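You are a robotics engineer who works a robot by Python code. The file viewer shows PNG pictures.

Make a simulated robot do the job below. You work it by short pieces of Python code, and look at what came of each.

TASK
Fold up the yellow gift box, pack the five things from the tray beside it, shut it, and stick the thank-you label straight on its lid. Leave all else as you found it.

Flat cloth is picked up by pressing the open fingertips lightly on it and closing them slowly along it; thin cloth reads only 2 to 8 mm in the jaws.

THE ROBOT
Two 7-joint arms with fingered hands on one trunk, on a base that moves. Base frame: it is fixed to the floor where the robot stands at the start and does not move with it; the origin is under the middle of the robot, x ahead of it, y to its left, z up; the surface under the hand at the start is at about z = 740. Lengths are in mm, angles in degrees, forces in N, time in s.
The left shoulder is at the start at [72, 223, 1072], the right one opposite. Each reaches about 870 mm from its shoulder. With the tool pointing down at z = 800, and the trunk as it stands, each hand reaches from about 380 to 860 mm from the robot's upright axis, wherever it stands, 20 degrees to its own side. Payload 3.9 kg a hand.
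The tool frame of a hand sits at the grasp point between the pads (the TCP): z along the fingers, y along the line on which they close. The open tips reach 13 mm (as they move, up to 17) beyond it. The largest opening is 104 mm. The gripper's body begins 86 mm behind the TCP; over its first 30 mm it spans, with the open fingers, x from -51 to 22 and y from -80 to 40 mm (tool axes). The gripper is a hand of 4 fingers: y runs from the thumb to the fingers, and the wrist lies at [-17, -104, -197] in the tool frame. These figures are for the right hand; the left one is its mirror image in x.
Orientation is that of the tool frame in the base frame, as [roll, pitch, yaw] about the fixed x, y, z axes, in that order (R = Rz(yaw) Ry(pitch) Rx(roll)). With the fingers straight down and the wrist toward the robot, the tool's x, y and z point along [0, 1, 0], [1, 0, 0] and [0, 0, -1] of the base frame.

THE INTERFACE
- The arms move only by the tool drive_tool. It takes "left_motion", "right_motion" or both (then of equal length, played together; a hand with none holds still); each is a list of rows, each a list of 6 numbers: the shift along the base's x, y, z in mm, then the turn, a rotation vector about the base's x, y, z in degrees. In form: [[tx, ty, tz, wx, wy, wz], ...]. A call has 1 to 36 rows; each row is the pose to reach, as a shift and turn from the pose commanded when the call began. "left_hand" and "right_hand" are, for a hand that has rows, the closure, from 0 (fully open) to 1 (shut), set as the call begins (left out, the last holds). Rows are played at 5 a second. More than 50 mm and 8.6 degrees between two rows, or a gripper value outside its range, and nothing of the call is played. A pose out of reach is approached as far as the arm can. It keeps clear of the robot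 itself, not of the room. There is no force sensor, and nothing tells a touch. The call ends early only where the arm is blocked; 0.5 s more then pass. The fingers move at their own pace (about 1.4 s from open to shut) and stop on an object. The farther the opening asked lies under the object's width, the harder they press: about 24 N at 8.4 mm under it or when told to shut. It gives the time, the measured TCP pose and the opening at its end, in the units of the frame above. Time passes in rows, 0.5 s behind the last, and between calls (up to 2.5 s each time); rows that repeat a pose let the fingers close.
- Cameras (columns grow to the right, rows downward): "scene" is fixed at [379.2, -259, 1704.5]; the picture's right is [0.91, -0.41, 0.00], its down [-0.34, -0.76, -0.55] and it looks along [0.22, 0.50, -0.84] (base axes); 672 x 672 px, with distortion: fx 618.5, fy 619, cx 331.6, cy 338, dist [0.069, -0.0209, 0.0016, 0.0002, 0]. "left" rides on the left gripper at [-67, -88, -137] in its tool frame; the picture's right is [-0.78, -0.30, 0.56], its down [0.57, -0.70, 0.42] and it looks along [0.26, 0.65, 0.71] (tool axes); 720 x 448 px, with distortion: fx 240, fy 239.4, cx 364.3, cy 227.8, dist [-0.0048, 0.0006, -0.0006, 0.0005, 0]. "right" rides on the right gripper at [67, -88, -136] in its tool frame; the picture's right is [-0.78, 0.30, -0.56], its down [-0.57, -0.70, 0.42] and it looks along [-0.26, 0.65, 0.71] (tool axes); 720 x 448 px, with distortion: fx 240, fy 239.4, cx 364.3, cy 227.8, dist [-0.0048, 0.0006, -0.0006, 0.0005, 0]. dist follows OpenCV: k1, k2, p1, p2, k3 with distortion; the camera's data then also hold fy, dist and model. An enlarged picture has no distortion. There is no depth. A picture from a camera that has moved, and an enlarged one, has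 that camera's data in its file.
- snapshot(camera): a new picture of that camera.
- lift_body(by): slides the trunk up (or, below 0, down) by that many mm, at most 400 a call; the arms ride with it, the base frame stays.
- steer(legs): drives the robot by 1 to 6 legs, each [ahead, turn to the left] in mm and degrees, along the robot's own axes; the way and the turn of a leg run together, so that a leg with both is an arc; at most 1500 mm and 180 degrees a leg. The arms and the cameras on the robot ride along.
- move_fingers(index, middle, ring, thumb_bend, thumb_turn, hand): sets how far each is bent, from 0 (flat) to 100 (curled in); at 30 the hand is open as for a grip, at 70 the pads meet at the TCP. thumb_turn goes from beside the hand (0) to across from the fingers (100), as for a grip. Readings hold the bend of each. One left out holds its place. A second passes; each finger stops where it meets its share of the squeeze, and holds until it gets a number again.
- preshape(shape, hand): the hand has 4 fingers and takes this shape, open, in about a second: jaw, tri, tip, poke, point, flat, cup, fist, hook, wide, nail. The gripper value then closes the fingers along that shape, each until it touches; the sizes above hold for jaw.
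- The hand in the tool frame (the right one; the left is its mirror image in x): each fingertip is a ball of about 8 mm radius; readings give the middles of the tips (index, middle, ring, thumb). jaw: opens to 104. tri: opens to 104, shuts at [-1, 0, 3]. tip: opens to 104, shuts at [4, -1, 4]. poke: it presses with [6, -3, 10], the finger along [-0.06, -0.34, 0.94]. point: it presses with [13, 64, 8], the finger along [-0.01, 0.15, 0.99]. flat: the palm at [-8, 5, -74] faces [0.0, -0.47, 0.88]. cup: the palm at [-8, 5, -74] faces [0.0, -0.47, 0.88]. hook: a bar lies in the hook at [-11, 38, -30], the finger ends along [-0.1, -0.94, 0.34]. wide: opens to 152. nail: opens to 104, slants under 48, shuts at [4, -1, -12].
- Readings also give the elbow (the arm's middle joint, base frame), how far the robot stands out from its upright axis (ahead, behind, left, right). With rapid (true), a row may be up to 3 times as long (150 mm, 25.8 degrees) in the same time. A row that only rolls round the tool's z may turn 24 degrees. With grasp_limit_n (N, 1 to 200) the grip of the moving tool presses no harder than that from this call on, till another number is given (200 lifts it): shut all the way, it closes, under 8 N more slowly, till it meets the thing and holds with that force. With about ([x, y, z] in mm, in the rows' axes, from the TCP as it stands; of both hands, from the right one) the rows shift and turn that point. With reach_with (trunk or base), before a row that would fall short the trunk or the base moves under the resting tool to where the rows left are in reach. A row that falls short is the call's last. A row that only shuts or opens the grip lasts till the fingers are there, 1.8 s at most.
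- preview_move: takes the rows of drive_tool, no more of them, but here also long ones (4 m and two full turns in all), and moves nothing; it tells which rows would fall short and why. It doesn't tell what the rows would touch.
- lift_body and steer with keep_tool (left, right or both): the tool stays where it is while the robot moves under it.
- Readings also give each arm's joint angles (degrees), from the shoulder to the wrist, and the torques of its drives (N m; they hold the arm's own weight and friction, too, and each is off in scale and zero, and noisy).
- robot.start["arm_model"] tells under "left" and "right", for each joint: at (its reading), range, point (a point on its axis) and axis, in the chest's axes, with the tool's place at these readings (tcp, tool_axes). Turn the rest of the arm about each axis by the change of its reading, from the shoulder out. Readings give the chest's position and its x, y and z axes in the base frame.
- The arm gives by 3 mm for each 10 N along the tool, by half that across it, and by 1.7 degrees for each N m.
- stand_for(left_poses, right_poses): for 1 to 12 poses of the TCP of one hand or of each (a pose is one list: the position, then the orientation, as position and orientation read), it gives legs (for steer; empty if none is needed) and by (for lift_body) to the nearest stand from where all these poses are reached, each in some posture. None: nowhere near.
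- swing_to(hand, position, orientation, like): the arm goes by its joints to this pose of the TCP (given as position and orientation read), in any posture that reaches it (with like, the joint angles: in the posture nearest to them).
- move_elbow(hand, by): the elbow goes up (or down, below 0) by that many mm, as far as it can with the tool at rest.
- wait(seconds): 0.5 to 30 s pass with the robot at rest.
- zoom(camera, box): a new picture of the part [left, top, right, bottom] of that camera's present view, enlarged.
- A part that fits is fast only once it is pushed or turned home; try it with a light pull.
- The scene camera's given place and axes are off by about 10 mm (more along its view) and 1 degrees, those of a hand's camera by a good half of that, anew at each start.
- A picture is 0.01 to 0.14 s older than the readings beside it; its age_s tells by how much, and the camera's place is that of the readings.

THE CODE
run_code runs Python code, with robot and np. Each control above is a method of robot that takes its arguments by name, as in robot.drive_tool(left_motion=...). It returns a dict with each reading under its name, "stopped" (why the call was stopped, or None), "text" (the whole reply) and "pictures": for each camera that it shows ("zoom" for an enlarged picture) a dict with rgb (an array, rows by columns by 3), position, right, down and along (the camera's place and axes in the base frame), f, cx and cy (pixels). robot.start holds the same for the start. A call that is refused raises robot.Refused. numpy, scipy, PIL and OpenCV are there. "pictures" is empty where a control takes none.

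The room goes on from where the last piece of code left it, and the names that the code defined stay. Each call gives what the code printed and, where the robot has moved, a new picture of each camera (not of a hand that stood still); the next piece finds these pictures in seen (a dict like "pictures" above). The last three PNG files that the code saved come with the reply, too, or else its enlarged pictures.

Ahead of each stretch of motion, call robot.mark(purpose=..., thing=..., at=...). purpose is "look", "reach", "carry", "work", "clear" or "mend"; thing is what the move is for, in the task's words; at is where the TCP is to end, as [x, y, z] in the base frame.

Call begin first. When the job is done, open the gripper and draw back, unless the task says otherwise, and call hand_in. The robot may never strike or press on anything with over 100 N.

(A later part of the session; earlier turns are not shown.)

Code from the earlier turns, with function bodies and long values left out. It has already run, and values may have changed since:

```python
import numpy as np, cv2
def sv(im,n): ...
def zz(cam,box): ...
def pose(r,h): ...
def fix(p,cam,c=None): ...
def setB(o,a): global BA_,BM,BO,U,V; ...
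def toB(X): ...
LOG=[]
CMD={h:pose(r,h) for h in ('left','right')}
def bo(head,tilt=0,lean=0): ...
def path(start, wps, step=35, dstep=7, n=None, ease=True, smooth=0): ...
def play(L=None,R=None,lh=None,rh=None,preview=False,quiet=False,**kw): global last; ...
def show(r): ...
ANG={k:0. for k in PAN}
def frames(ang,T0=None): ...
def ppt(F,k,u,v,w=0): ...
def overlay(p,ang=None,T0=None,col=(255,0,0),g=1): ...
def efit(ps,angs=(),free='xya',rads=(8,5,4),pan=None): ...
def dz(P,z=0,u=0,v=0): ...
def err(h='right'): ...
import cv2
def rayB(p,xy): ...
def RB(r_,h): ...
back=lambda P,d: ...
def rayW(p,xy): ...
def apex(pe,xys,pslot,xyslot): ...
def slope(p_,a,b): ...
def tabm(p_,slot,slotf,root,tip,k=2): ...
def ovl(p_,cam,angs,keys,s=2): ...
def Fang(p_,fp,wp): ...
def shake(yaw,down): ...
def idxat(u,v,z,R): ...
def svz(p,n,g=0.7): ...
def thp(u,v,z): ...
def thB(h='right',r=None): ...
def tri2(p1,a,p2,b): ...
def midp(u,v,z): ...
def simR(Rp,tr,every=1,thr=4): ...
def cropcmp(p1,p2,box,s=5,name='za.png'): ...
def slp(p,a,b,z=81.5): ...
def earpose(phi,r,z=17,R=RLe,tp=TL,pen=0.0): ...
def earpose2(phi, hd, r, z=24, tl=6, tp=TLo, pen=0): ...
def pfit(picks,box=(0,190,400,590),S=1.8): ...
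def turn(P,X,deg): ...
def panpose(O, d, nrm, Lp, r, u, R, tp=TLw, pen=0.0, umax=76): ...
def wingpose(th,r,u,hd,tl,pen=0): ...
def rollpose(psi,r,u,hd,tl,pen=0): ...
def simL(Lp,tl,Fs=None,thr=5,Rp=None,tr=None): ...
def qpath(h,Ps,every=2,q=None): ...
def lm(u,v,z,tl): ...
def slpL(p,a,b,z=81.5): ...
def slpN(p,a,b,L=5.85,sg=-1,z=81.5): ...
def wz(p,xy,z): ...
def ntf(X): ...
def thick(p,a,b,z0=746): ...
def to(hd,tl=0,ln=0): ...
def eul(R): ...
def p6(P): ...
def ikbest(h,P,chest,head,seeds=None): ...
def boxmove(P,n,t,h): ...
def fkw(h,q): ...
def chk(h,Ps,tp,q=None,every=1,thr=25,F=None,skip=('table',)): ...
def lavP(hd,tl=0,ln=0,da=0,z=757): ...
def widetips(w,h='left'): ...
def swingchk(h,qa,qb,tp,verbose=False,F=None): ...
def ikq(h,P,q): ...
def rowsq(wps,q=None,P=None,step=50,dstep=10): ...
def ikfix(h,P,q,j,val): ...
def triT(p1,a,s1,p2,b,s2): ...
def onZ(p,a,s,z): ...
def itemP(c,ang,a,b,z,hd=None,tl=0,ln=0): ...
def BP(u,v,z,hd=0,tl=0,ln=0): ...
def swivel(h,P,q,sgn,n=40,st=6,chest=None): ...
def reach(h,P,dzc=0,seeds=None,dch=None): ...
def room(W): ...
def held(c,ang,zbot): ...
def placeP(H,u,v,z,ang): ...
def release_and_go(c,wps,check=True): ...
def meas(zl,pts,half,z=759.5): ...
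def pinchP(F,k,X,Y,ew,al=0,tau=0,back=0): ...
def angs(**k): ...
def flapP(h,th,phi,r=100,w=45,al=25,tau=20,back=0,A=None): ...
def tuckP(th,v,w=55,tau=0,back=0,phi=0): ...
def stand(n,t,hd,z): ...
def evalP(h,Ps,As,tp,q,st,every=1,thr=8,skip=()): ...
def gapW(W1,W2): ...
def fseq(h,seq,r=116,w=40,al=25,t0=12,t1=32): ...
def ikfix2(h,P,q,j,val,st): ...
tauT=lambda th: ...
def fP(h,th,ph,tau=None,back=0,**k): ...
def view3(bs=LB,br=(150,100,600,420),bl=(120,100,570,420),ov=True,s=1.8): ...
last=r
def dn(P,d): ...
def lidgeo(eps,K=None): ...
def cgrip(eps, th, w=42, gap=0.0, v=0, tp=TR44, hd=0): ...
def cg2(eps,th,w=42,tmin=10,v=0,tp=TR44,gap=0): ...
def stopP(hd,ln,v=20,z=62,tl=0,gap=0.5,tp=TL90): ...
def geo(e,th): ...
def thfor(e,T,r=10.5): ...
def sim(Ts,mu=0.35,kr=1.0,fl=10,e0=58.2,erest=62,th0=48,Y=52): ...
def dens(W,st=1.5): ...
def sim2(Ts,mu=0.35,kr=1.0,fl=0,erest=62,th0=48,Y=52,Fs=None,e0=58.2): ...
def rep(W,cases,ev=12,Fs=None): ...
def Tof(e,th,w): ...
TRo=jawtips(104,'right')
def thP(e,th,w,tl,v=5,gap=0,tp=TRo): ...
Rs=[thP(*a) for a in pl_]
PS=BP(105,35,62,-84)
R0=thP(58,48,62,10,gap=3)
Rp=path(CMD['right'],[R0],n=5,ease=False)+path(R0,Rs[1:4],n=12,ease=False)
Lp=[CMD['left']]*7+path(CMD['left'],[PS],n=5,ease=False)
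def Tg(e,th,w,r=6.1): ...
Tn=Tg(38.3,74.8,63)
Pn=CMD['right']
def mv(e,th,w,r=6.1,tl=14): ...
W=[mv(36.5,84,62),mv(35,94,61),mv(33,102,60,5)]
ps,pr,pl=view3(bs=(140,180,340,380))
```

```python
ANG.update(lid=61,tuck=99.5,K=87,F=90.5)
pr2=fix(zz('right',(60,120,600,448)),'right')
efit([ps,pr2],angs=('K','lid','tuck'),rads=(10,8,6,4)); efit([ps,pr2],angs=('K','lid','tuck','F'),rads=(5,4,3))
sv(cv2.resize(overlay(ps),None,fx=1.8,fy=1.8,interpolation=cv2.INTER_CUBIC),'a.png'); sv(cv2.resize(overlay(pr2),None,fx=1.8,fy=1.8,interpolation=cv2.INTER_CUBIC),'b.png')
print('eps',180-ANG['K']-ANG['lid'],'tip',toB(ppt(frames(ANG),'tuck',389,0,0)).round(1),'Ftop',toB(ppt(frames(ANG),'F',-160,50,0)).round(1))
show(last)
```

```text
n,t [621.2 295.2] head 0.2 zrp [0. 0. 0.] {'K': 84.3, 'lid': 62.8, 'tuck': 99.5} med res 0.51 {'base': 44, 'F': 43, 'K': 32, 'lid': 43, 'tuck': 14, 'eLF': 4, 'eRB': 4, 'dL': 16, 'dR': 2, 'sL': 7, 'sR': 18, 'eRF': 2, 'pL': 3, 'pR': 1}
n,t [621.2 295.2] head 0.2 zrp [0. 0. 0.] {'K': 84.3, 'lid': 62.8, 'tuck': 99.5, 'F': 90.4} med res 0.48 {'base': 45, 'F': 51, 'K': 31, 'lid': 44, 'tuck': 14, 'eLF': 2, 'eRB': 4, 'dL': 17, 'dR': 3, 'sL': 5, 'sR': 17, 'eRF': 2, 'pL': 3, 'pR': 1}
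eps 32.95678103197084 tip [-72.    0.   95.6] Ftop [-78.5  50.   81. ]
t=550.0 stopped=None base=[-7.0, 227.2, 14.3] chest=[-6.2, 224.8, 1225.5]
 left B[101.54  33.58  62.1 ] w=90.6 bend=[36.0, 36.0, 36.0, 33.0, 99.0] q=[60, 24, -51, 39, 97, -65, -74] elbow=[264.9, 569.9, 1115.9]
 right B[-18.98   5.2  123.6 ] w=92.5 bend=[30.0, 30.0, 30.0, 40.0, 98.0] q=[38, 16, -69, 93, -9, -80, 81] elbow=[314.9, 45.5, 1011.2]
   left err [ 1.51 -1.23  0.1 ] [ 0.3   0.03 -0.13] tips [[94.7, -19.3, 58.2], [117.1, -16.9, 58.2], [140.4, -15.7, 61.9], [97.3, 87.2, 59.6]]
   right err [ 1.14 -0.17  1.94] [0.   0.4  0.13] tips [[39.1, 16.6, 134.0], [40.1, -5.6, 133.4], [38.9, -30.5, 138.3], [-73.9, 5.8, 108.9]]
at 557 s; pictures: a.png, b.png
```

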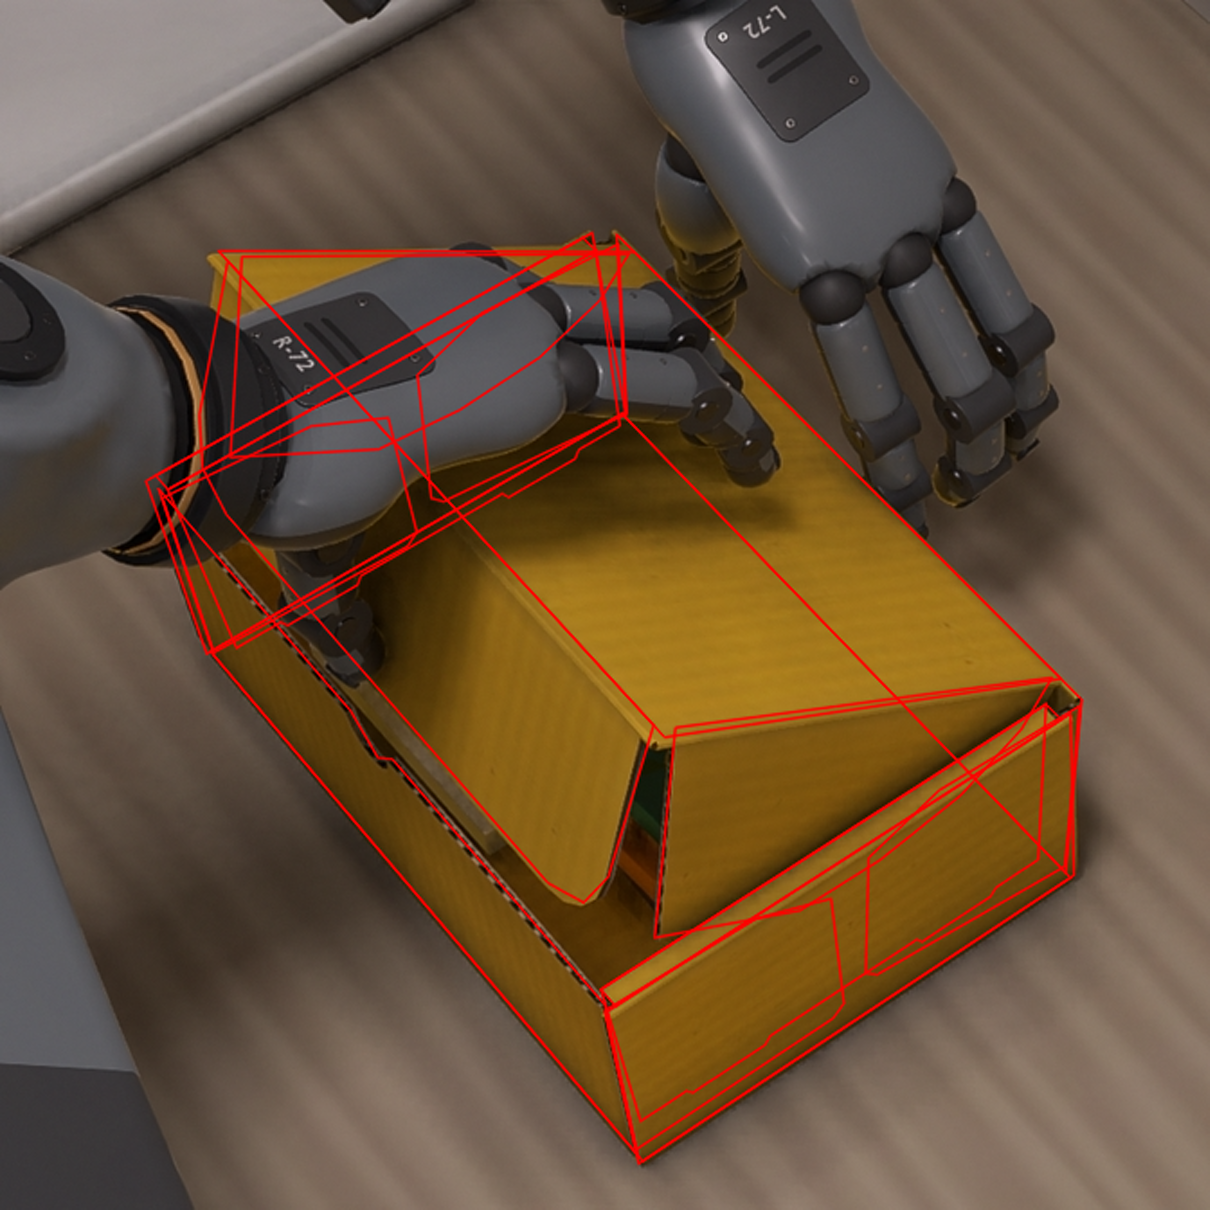

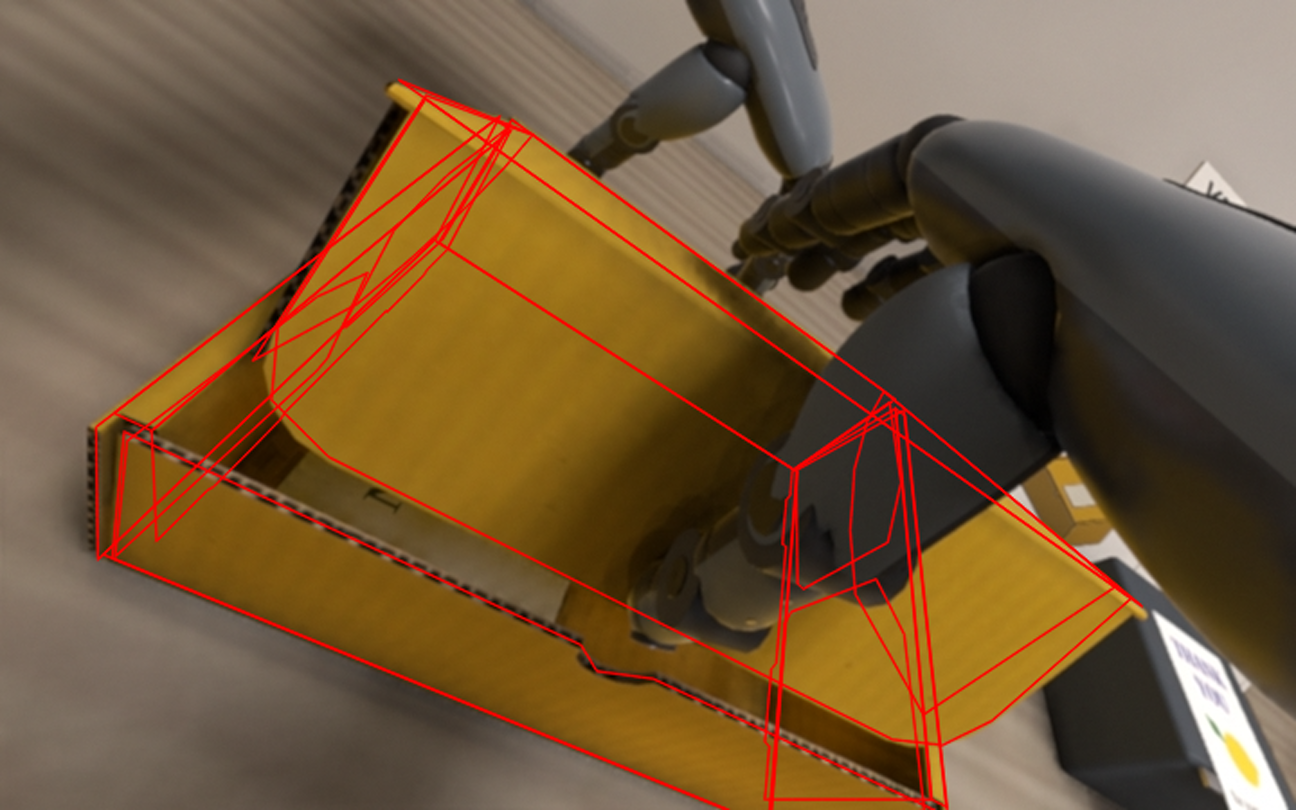

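```python
Pn=CMD['right']; tT=np.array([0.,-55.5,2.])
def mv2(du,dz_,tl):
    T=Pn[0]+Pn[1]@tT+BM@np.array([du,0,dz_]); R=bo(0,tl); return (T-R@tT,R)
W=[mv2(2.5,-5,13),mv2(3.5,-10,10.5),mv2(3,-13.5,6)]
for P in W: print(toB(P[0]).round(1),toB(P[0]+P[1]@tT).round(1),toB(P[0]+P[1]@TRo[1]).round(1))
robot.mark(purpose='work',thing='tuck flap of the gift box lid',at=W[-1][0].round().tolist())
r=play(R=path(CMD['right'],W,n=6,ease=False))
ANG.update(lid=180-ANG['K']-24,tuck=98)
ps=fix(zz('scene',(140,180,340,380)),'scene'); pr2=fix(zz('right',(60,120,600,448)),'right')
efit([ps,pr2],angs=('K','lid','tuck'),rads=(10,8,6,4))
sv(cv2.resize(ps['rgb'],None,fx=1.8,fy=1.8,interpolation=cv2.INTER_CUBIC),'a.png'); sv(cv2.resize(overlay(pr2),None,fx=1.8,fy=1.8,interpolation=cv2.INTER_CUBIC),'b.png')
print('eps',180-ANG['K']-ANG['lid'],'tip',toB(ppt(frames(ANG),'tuck',389,0,0)).round(1),'Ftop',toB(ppt(frames(ANG),'F',-160,50,0)).round(1))
```

```text
[-17.4   5.6 115.7] [-71.    5.6 101.3] [ 42.   -5.4 125.3]
[-15.8   5.6 108.4] [-70.    5.6  96.3] [ 44.   -5.4 115.4]
[-15.5   5.6 100.6] [-70.5   5.6  92.8] [ 44.6  -5.4 102.9]
t=558.5 stopped=None base=[-7.0, 227.2, 14.3] chest=[-6.6, 224.4, 1226.0]
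 left B[101.3   33.44  62.2 ] w=90.2 bend=[36.0, 36.0, 36.0, 35.0, 99.0] q=[60, 23, -51, 39, 97, -65, -74] elbow=[266.9, 568.2, 1115.3]
 right B[-15.04   5.63 105.9 ] w=92.9 bend=[29.0, 29.0, 30.0, 40.0, 98.0] q=[39, 14, -67, 90, -1, -79, 78] elbow=[320.4, 54.1, 1012.0]
   left err [ 1.27 -1.37  0.2 ] [ 0.3   0.03 -0.13] tips [[93.8, -18.3, 57.8], [116.8, -17.1, 58.3], [140.1, -15.8, 62.0], [96.9, 85.4, 60.2]]
   right err [0.45 0.07 5.31] [ 0.   -0.4   0.13] tips [[44.6, 18.2, 111.0], [46.0, -5.0, 109.5], [44.4, -29.8, 113.3], [-71.3, 6.1, 99.0]]
n,t [621.4 295.4] head 0.3 zrp [0. 0. 0.] {'K': 84.6, 'lid': 66.3, 'tuck': 93.6} med res 0.41 {'base': 47, 'F': 50, 'K': 27, 'lid': 38, 'tuck': 6, 'eLF': 7, 'eRB': 4, 'dL': 11, 'dR': 6, 'sL': 9, 'sR': 18, 'eRF': 1, 'pL': 2, 'iR': 1}
eps 29.027529473330773 tip [-80.2   0.   87.6] Ftop [-78.5  50.   81. ]
at 559 s; pictures: scene, right, a.png, b.png
```

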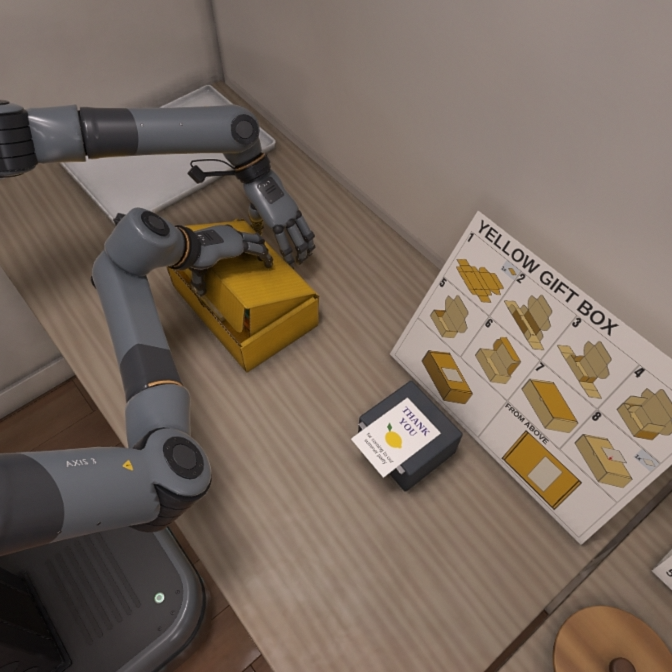

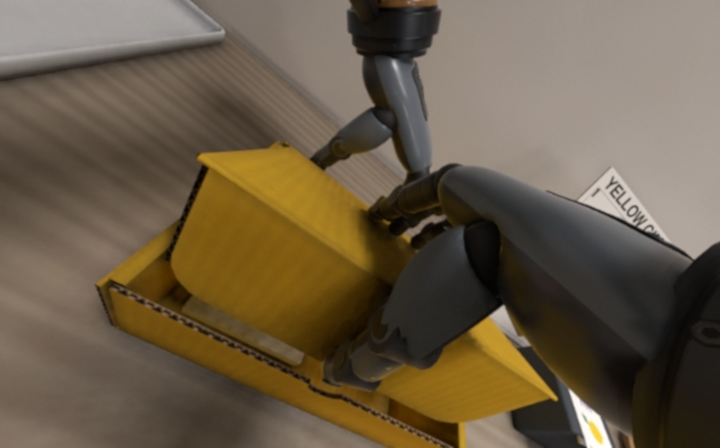

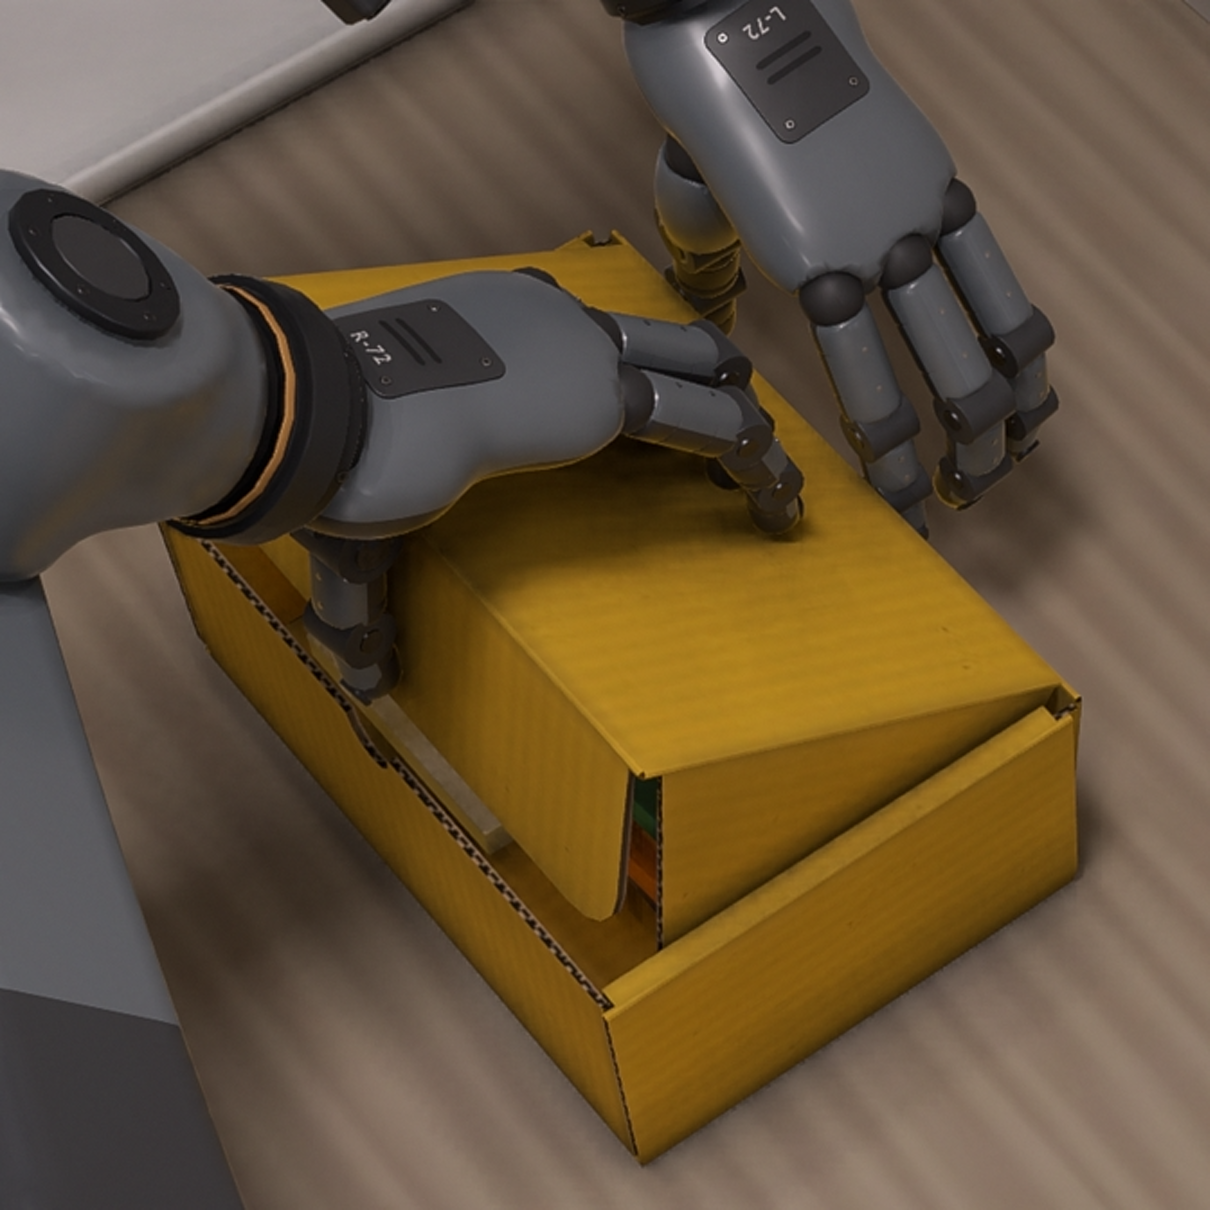

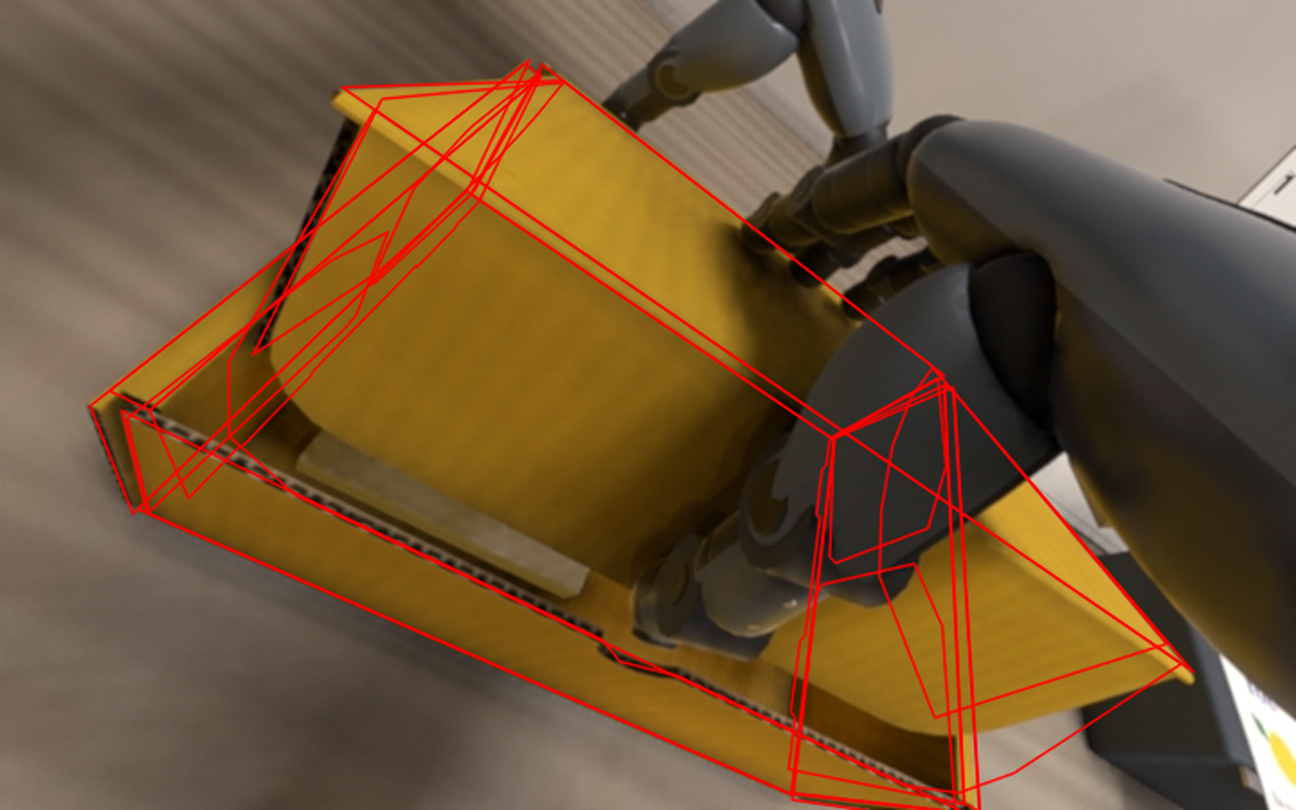

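```python
ANG.update(tuck=104)
efit([ps,pr2],angs=('K','lid','tuck'),rads=(5,4,3))
print('eps',180-ANG['K']-ANG['lid'],'tip',toB(ppt(frames(ANG),'tuck',389,0,0)).round(1))
W=[dz(CMD['right'],-8,-2)]
robot.mark(purpose='work',thing='gift box lid',at=W[-1][0].round().tolist())
r=play(R=path(CMD['right'],W,n=3,ease=False))
ANG.update(lid=180-ANG['K']-22,tuck=99)
ps=fix(zz('scene',(140,180,340,380)),'scene'); pr2=fix(zz('right',(60,120,600,448)),'right')
efit([ps,pr2],angs=('K','lid'),rads=(10,8,6,4))
sv(cv2.resize(ps['rgb'],None,fx=1.8,fy=1.8,interpolation=cv2.INTER_CUBIC),'a.png'); sv(cv2.resize(overlay(pr2),None,fx=1.8,fy=1.8,interpolation=cv2.INTER_CUBIC),'b.png')
print('eps',180-ANG['K']-ANG['lid'],'tip',toB(ppt(frames(ANG),'tuck',389,0,0)).round(1),'Ftop',toB(ppt(frames(ANG),'F',-160,50,0)).round(1))
```

```text
n,t [621.5 295.3] head 0.2 zrp [0. 0. 0.] {'K': 84.7, 'lid': 66.2, 'tuck': 105.2} med res 0.38 {'base': 46, 'F': 52, 'K': 26, 'lid': 36, 'tuck': 17, 'eLF': 2, 'eRB': 4, 'dL': 11, 'dR': 6, 'sL': 8, 'sR': 18, 'eRF': 1, 'pL': 2}
eps 29.06780607859399 tip [-66.2  -0.   82.7]
t=560.0 stopped=None base=[-7.0, 227.2, 14.2] chest=[-7.9, 224.1, 1227.2]
 left B[100.68  33.17  62.5 ] w=88.3 bend=[37.0, 36.0, 36.0, 36.0, 99.0] q=[60, 23, -51, 39, 97, -65, -74] elbow=[265.6, 564.7, 1115.3]
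 right B[-16.22   5.2  100.  ] w=90.7 bend=[30.0, 29.0, 30.0, 40.0, 97.0] q=[39, 14, -68, 89, -3, -78, 79] elbow=[317.2, 53.8, 1012.9]
   left err [ 0.91 -1.59  0.5 ] [ 0.3   0.03 -0.13] tips [[94.9, -17.6, 57.8], [116.2, -17.3, 58.6], [139.5, -16.1, 62.3], [96.5, 83.1, 60.1]]
   right err [ 1.52 -0.31  7.41] [-0.1  -1.5   0.03] tips [[43.4, 17.6, 106.2], [44.7, -5.6, 104.8], [43.0, -30.4, 108.6], [-73.9, 6.2, 91.4]]
n,t [621.3 295.4] head 0.2 zrp [0. 0. 0.] {'K': 84.7, 'lid': 69.6} med res 0.50 {'base': 49, 'F': 55, 'K': 28, 'lid': 39, 'tuck': 6, 'eLF': 7, 'eRB': 4, 'dL': 13, 'dR': 5, 'sL': 9, 'pL': 5, 'iL': 2, 'sR': 16}
eps 25.76527928330168 tip [-73.8  -0.   75.8] Ftop [-78.5  50.   81. ]
at 560 s; pictures: scene, right, a.png, b.png
```

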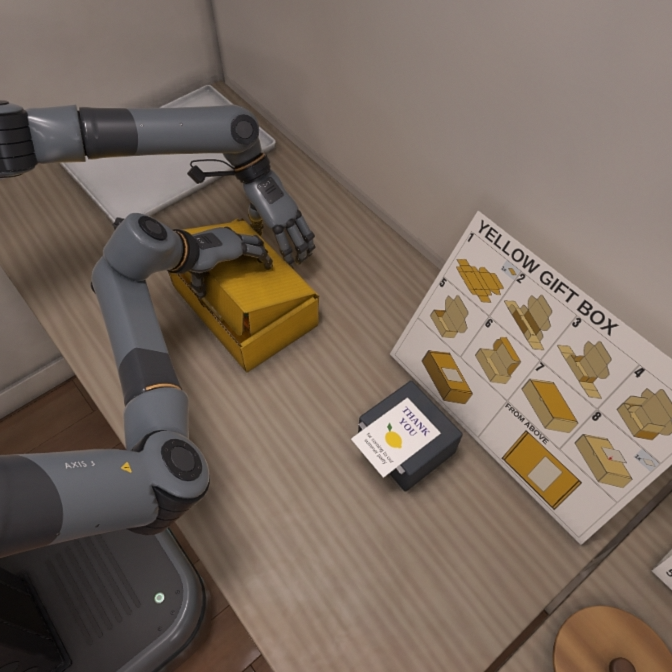

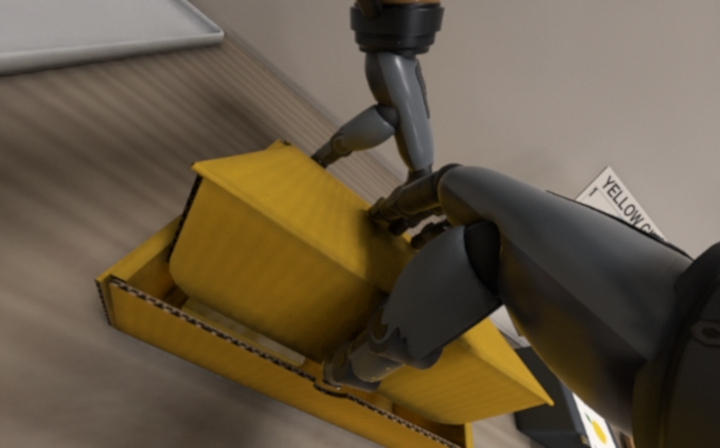

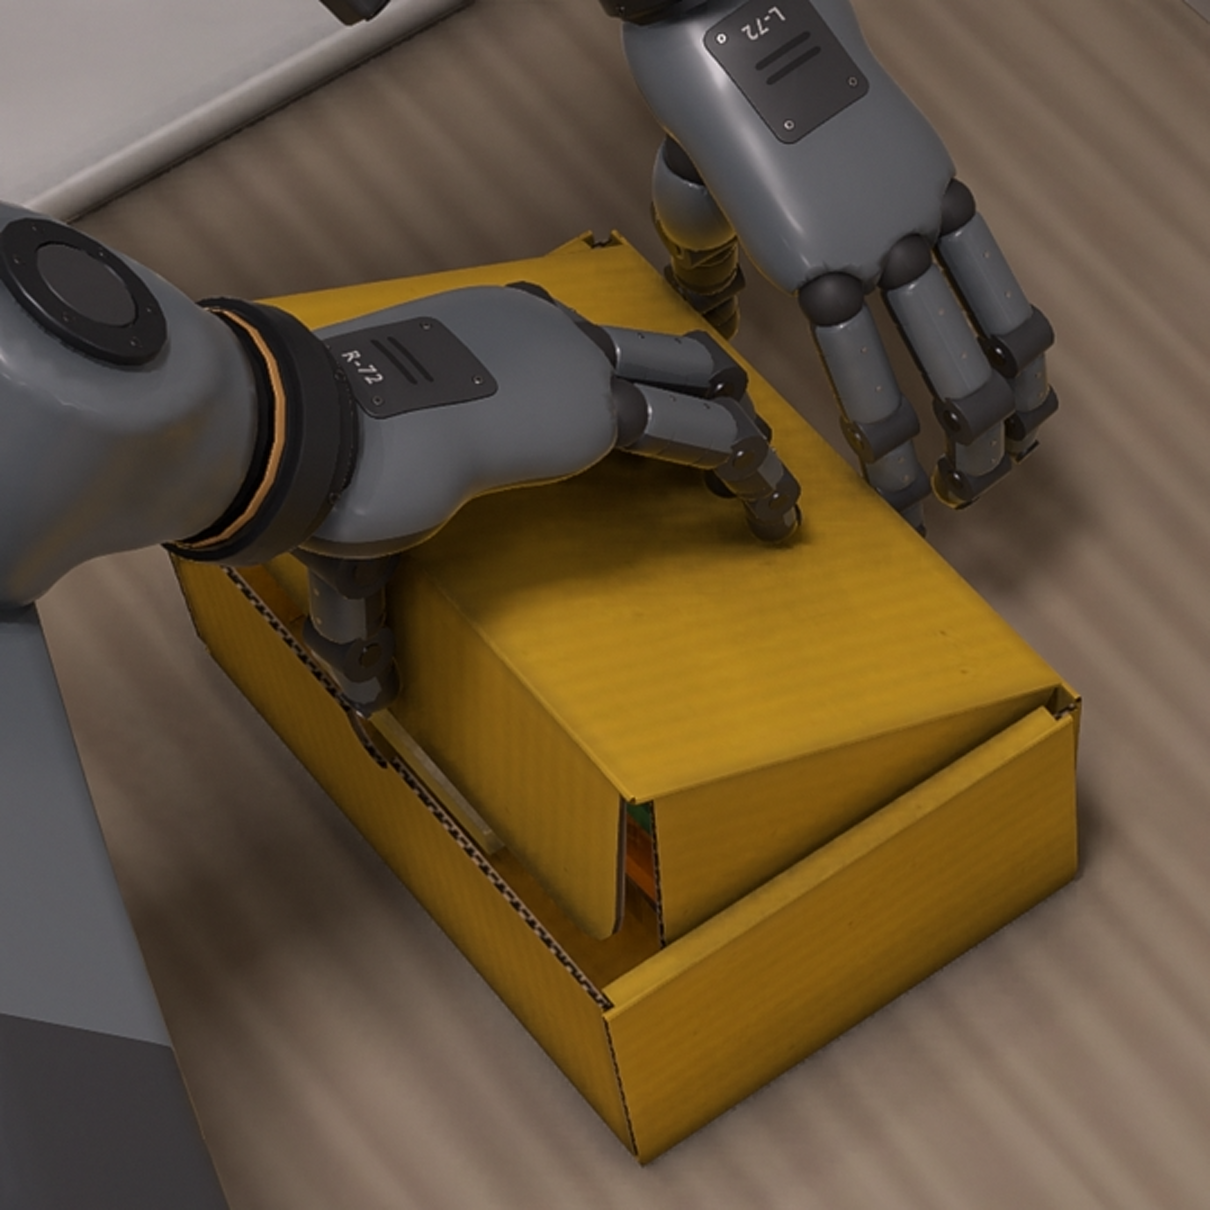

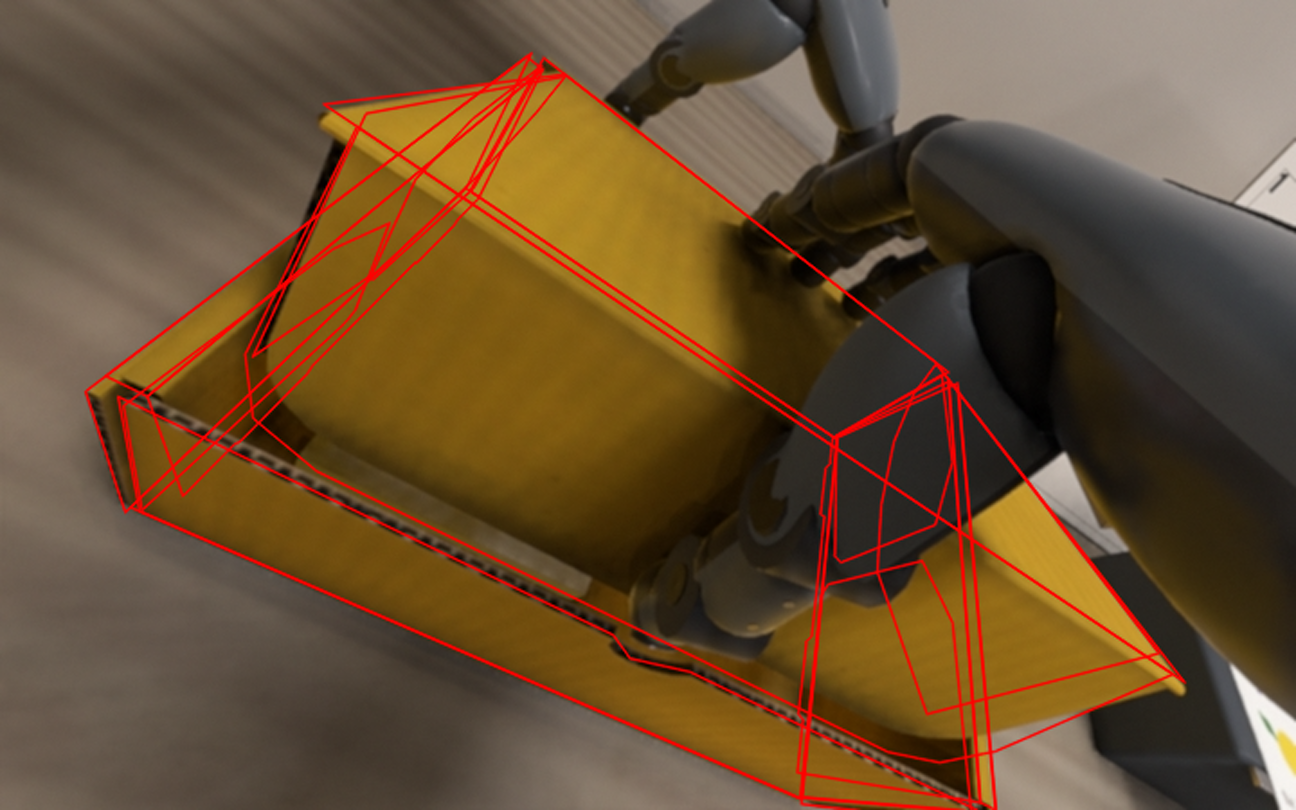

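```python
print([l['time_s'] for l in LOG[-6:]])
ia=[i for i,l in enumerate(LOG) if abs(l['time_s']-541.9)<0.2][-1]; ib=[i for i,l in enumerate(LOG) if abs(l['time_s']-550.0)<0.2][-1]
pa,Ra=pose(LOG[ia],'right'); pb,Rb=pose(LOG[ib],'right'); M=Ra@Rb.T
po=dict(pr); po['position']=pa+M@(np.array(pr['position'])-pb)
for k in ('right','down','along'): po[k]=M@np.array(pr[k])
for nm,px,z in (('napL',(116,637),762),('napR',(332,727),762),('lemonL',(377,672),782),('lemonR',(535,728),782),('lemonR2',(550,668),782),('pinkL',(160,580),782),('pinkR',(357,655),782),('strawL',(237,578),800),('strawR',(525,697),800),('wallR in',(560,680),822),('wallR out',(633,705),822),('wallR in2',(600,800),822)):
    nt=onZ(po,px,1.8,z); print(nm,np.round([nt[0]-616.1,nt[1]-295.4]))
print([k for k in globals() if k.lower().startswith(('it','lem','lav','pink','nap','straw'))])
```

```text
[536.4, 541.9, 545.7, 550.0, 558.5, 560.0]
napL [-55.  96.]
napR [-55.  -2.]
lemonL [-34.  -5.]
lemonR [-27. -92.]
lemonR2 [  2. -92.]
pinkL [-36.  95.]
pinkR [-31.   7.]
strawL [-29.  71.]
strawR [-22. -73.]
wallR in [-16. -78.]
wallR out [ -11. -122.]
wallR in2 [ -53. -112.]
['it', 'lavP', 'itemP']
at 560 s; pictures: none, as the robot has not moved
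```

```python
robot.mark(purpose='work',thing='gift box lid',at=CMD['right'][0].round().tolist())
r=robot.move_fingers(thumb_bend=12,hand='right'); last=r; LOG.append(r); show(r)
ANG.update(lid=180-ANG['K']-21,tuck=96)
ps=fix(zz('scene',(140,180,340,380)),'scene'); pr2=fix(zz('right',(60,120,600,448)),'right')
efit([ps,pr2],angs=('K','lid'),rads=(10,8,6,4))
sv(cv2.resize(ps['rgb'],None,fx=1.8,fy=1.8,interpolation=cv2.INTER_CUBIC),'a.png'); sv(cv2.resize(overlay(pr2),None,fx=1.8,fy=1.8,interpolation=cv2.INTER_CUBIC),'b.png')
print('eps',180-ANG['K']-ANG['lid'],'tip',toB(ppt(frames(ANG),'tuck',389,0,0)).round(1),'Ftop',toB(ppt(frames(ANG),'F',-160,50,0)).round(1))
```

```text
t=561.8 stopped=None base=[-7.0, 227.2, 14.3] chest=[-7.9, 224.3, 1227.2]
 left B[100.65  33.73  64.  ] w=91.3 bend=[36.0, 36.0, 36.0, 33.0, 99.0] q=[60, 23, -51, 39, 97, -65, -74] elbow=[265.6, 569.5, 1118.0]
 right B[-16.03   6.    99.  ] w=124.7 bend=[29.0, 29.0, 30.0, 0.0, 98.0] q=[39, 14, -68, 89, -3, -78, 79] elbow=[314.4, 56.4, 1008.6]
   left err [ 0.69 -0.81  2.  ] [ 0.41 -0.06 -0.03] tips [[94.6, -17.9, 59.5], [116.2, -16.7, 60.1], [139.5, -15.5, 63.8], [96.6, 85.5, 61.6]]
   right err [1.56 0.61 6.41] [ 0.2  -1.5   0.02] tips [[43.6, 18.4, 105.3], [46.0, -5.3, 103.9], [43.2, -29.6, 107.4], [-95.1, 4.3, 96.4]]
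n,t [620.8 295.5] head 0.2 zrp [0. 0. 0.] {'K': 84.3, 'lid': 71.2} med res 0.51 {'base': 43, 'F': 38, 'K': 25, 'lid': 39, 'eLF': 4, 'eRB': 4, 'dL': 10, 'sL': 14, 'pL': 7, 'sR': 18, 'tuck': 6, 'eRF': 2, 'dR': 4}
eps 24.546615928920517 tip [-76.8  -0.   73.5] Ftop [-78.5  50.   81. ]
at 562 s; pictures: scene, right, a.png, b.png
```

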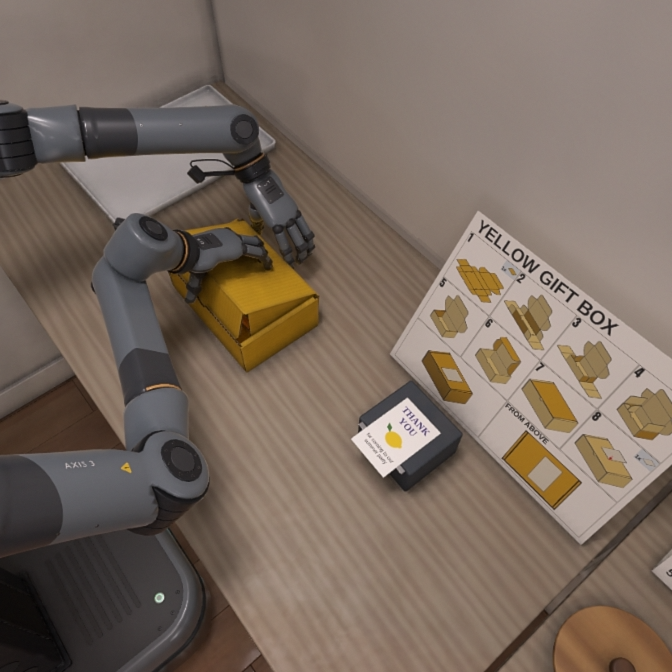

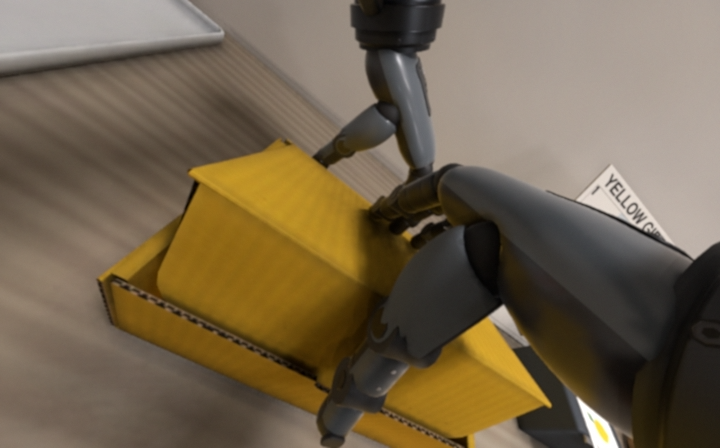

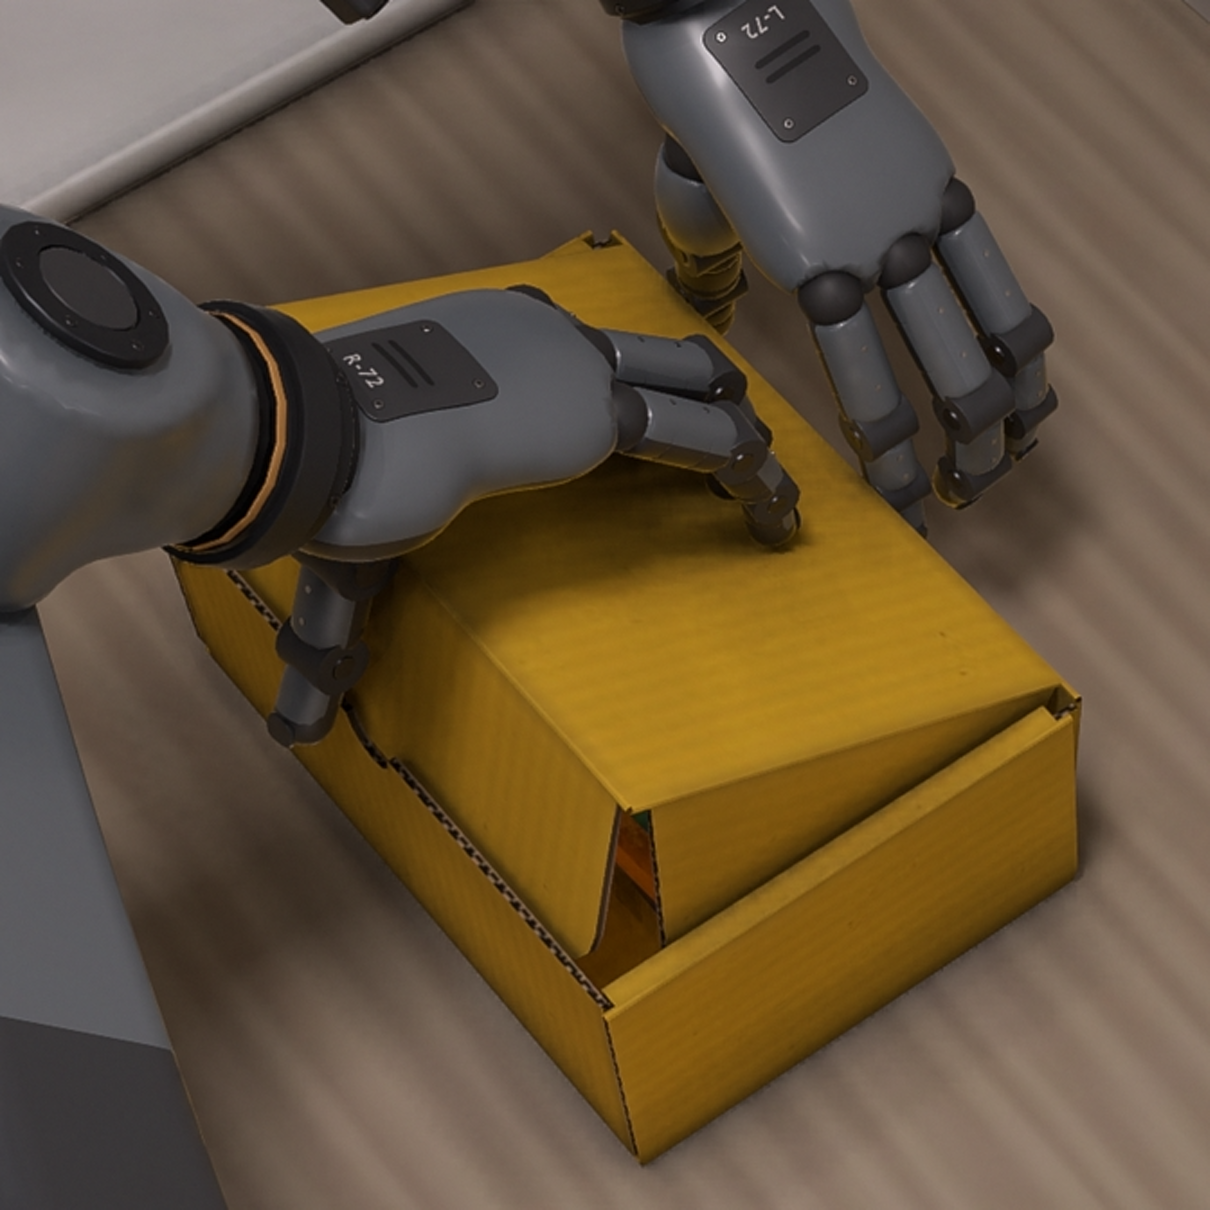

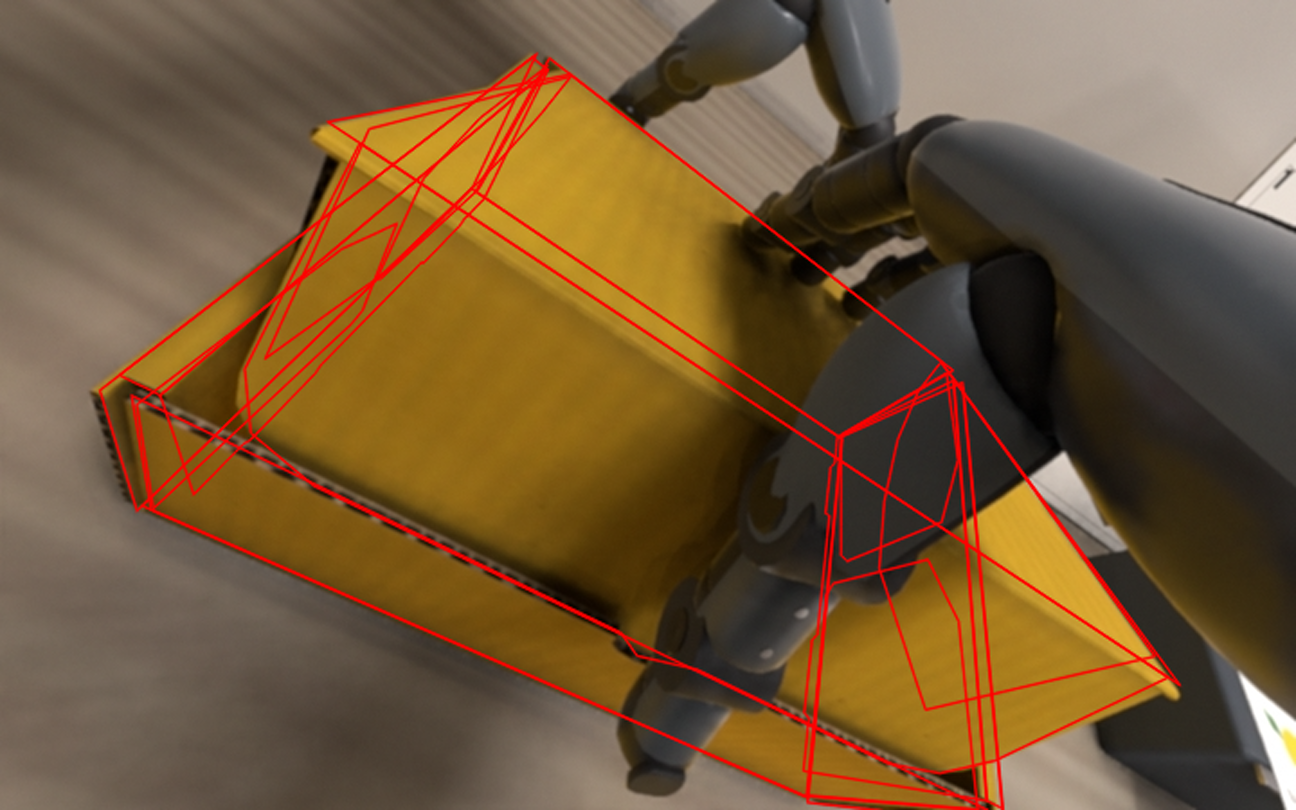

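```python
W=[dz(CMD['right'],-14,-7)]
robot.mark(purpose='work',thing='gift box lid',at=W[-1][0].round().tolist())
r=play(R=path(CMD['right'],W,n=6,ease=False))
def lk(e=None,a=('K','lid')):
    global ps,pr2
    if e is not None: ANG.update(lid=180-ANG['K']-e,tuck=86+0.45*e)
    ps=fix(zz('scene',(140,180,340,380)),'scene'); pr2=fix(zz('right',(60,120,600,448)),'right')
    efit([ps,pr2],angs=a,rads=(12,10,8,6,4))
    sv(cv2.resize(ps['rgb'],None,fx=1.8,fy=1.8,interpolation=cv2.INTER_CUBIC),'a.png'); sv(cv2.resize(overlay(pr2),None,fx=1.8,fy=1.8,interpolation=cv2.INTER_CUBIC),'b.png')
    print('eps',180-ANG['K']-ANG['lid'])
lk(9)
```

```text
t=563.5 stopped=None base=[-6.9, 227.2, 14.3] chest=[-6.7, 224.7, 1225.1]
 left B[101.51  34.06  63.8 ] w=90.3 bend=[37.0, 36.0, 36.0, 33.0, 99.0] q=[60, 23, -51, 39, 97, -65, -74] elbow=[265.6, 569.5, 1118.0]
 right B[-21.71   5.93  84.2 ] w=120.8 bend=[30.0, 27.0, 30.0, 0.0, 98.0] q=[38, 14, -69, 88, -4, -76, 80] elbow=[311.4, 49.9, 1006.4]
   left err [ 1.08 -0.5   1.8 ] [ 0.3   0.03 -0.13] tips [[95.5, -17.6, 59.4], [117.1, -16.4, 59.9], [140.3, -15.2, 63.6], [97.8, 85.6, 59.6]]
   right err [2.37 0.66 5.61] [-0.1  -1.1   0.13] tips [[36.5, 18.6, 88.2], [42.2, -4.3, 89.1], [37.6, -29.5, 92.3], [-99.2, 3.8, 82.4]]
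n,t [620.6 294.9] head 0.1 zrp [0. 0. 0.] {'K': 84.3, 'lid': 91.5} med res 0.49 {'base': 38, 'F': 47, 'K': 29, 'lid': 27, 'tuck': 2, 'eLF': 1, 'eRB': 4, 'sL': 19, 'pL': 18, 'iL': 1, 'sR': 26, 'eRF': 5, 'dR': 4, 'pR': 6, 'iR': 4}
eps 4.241261174526613
at 563 s; pictures: scene, right, a.png, b.png
```

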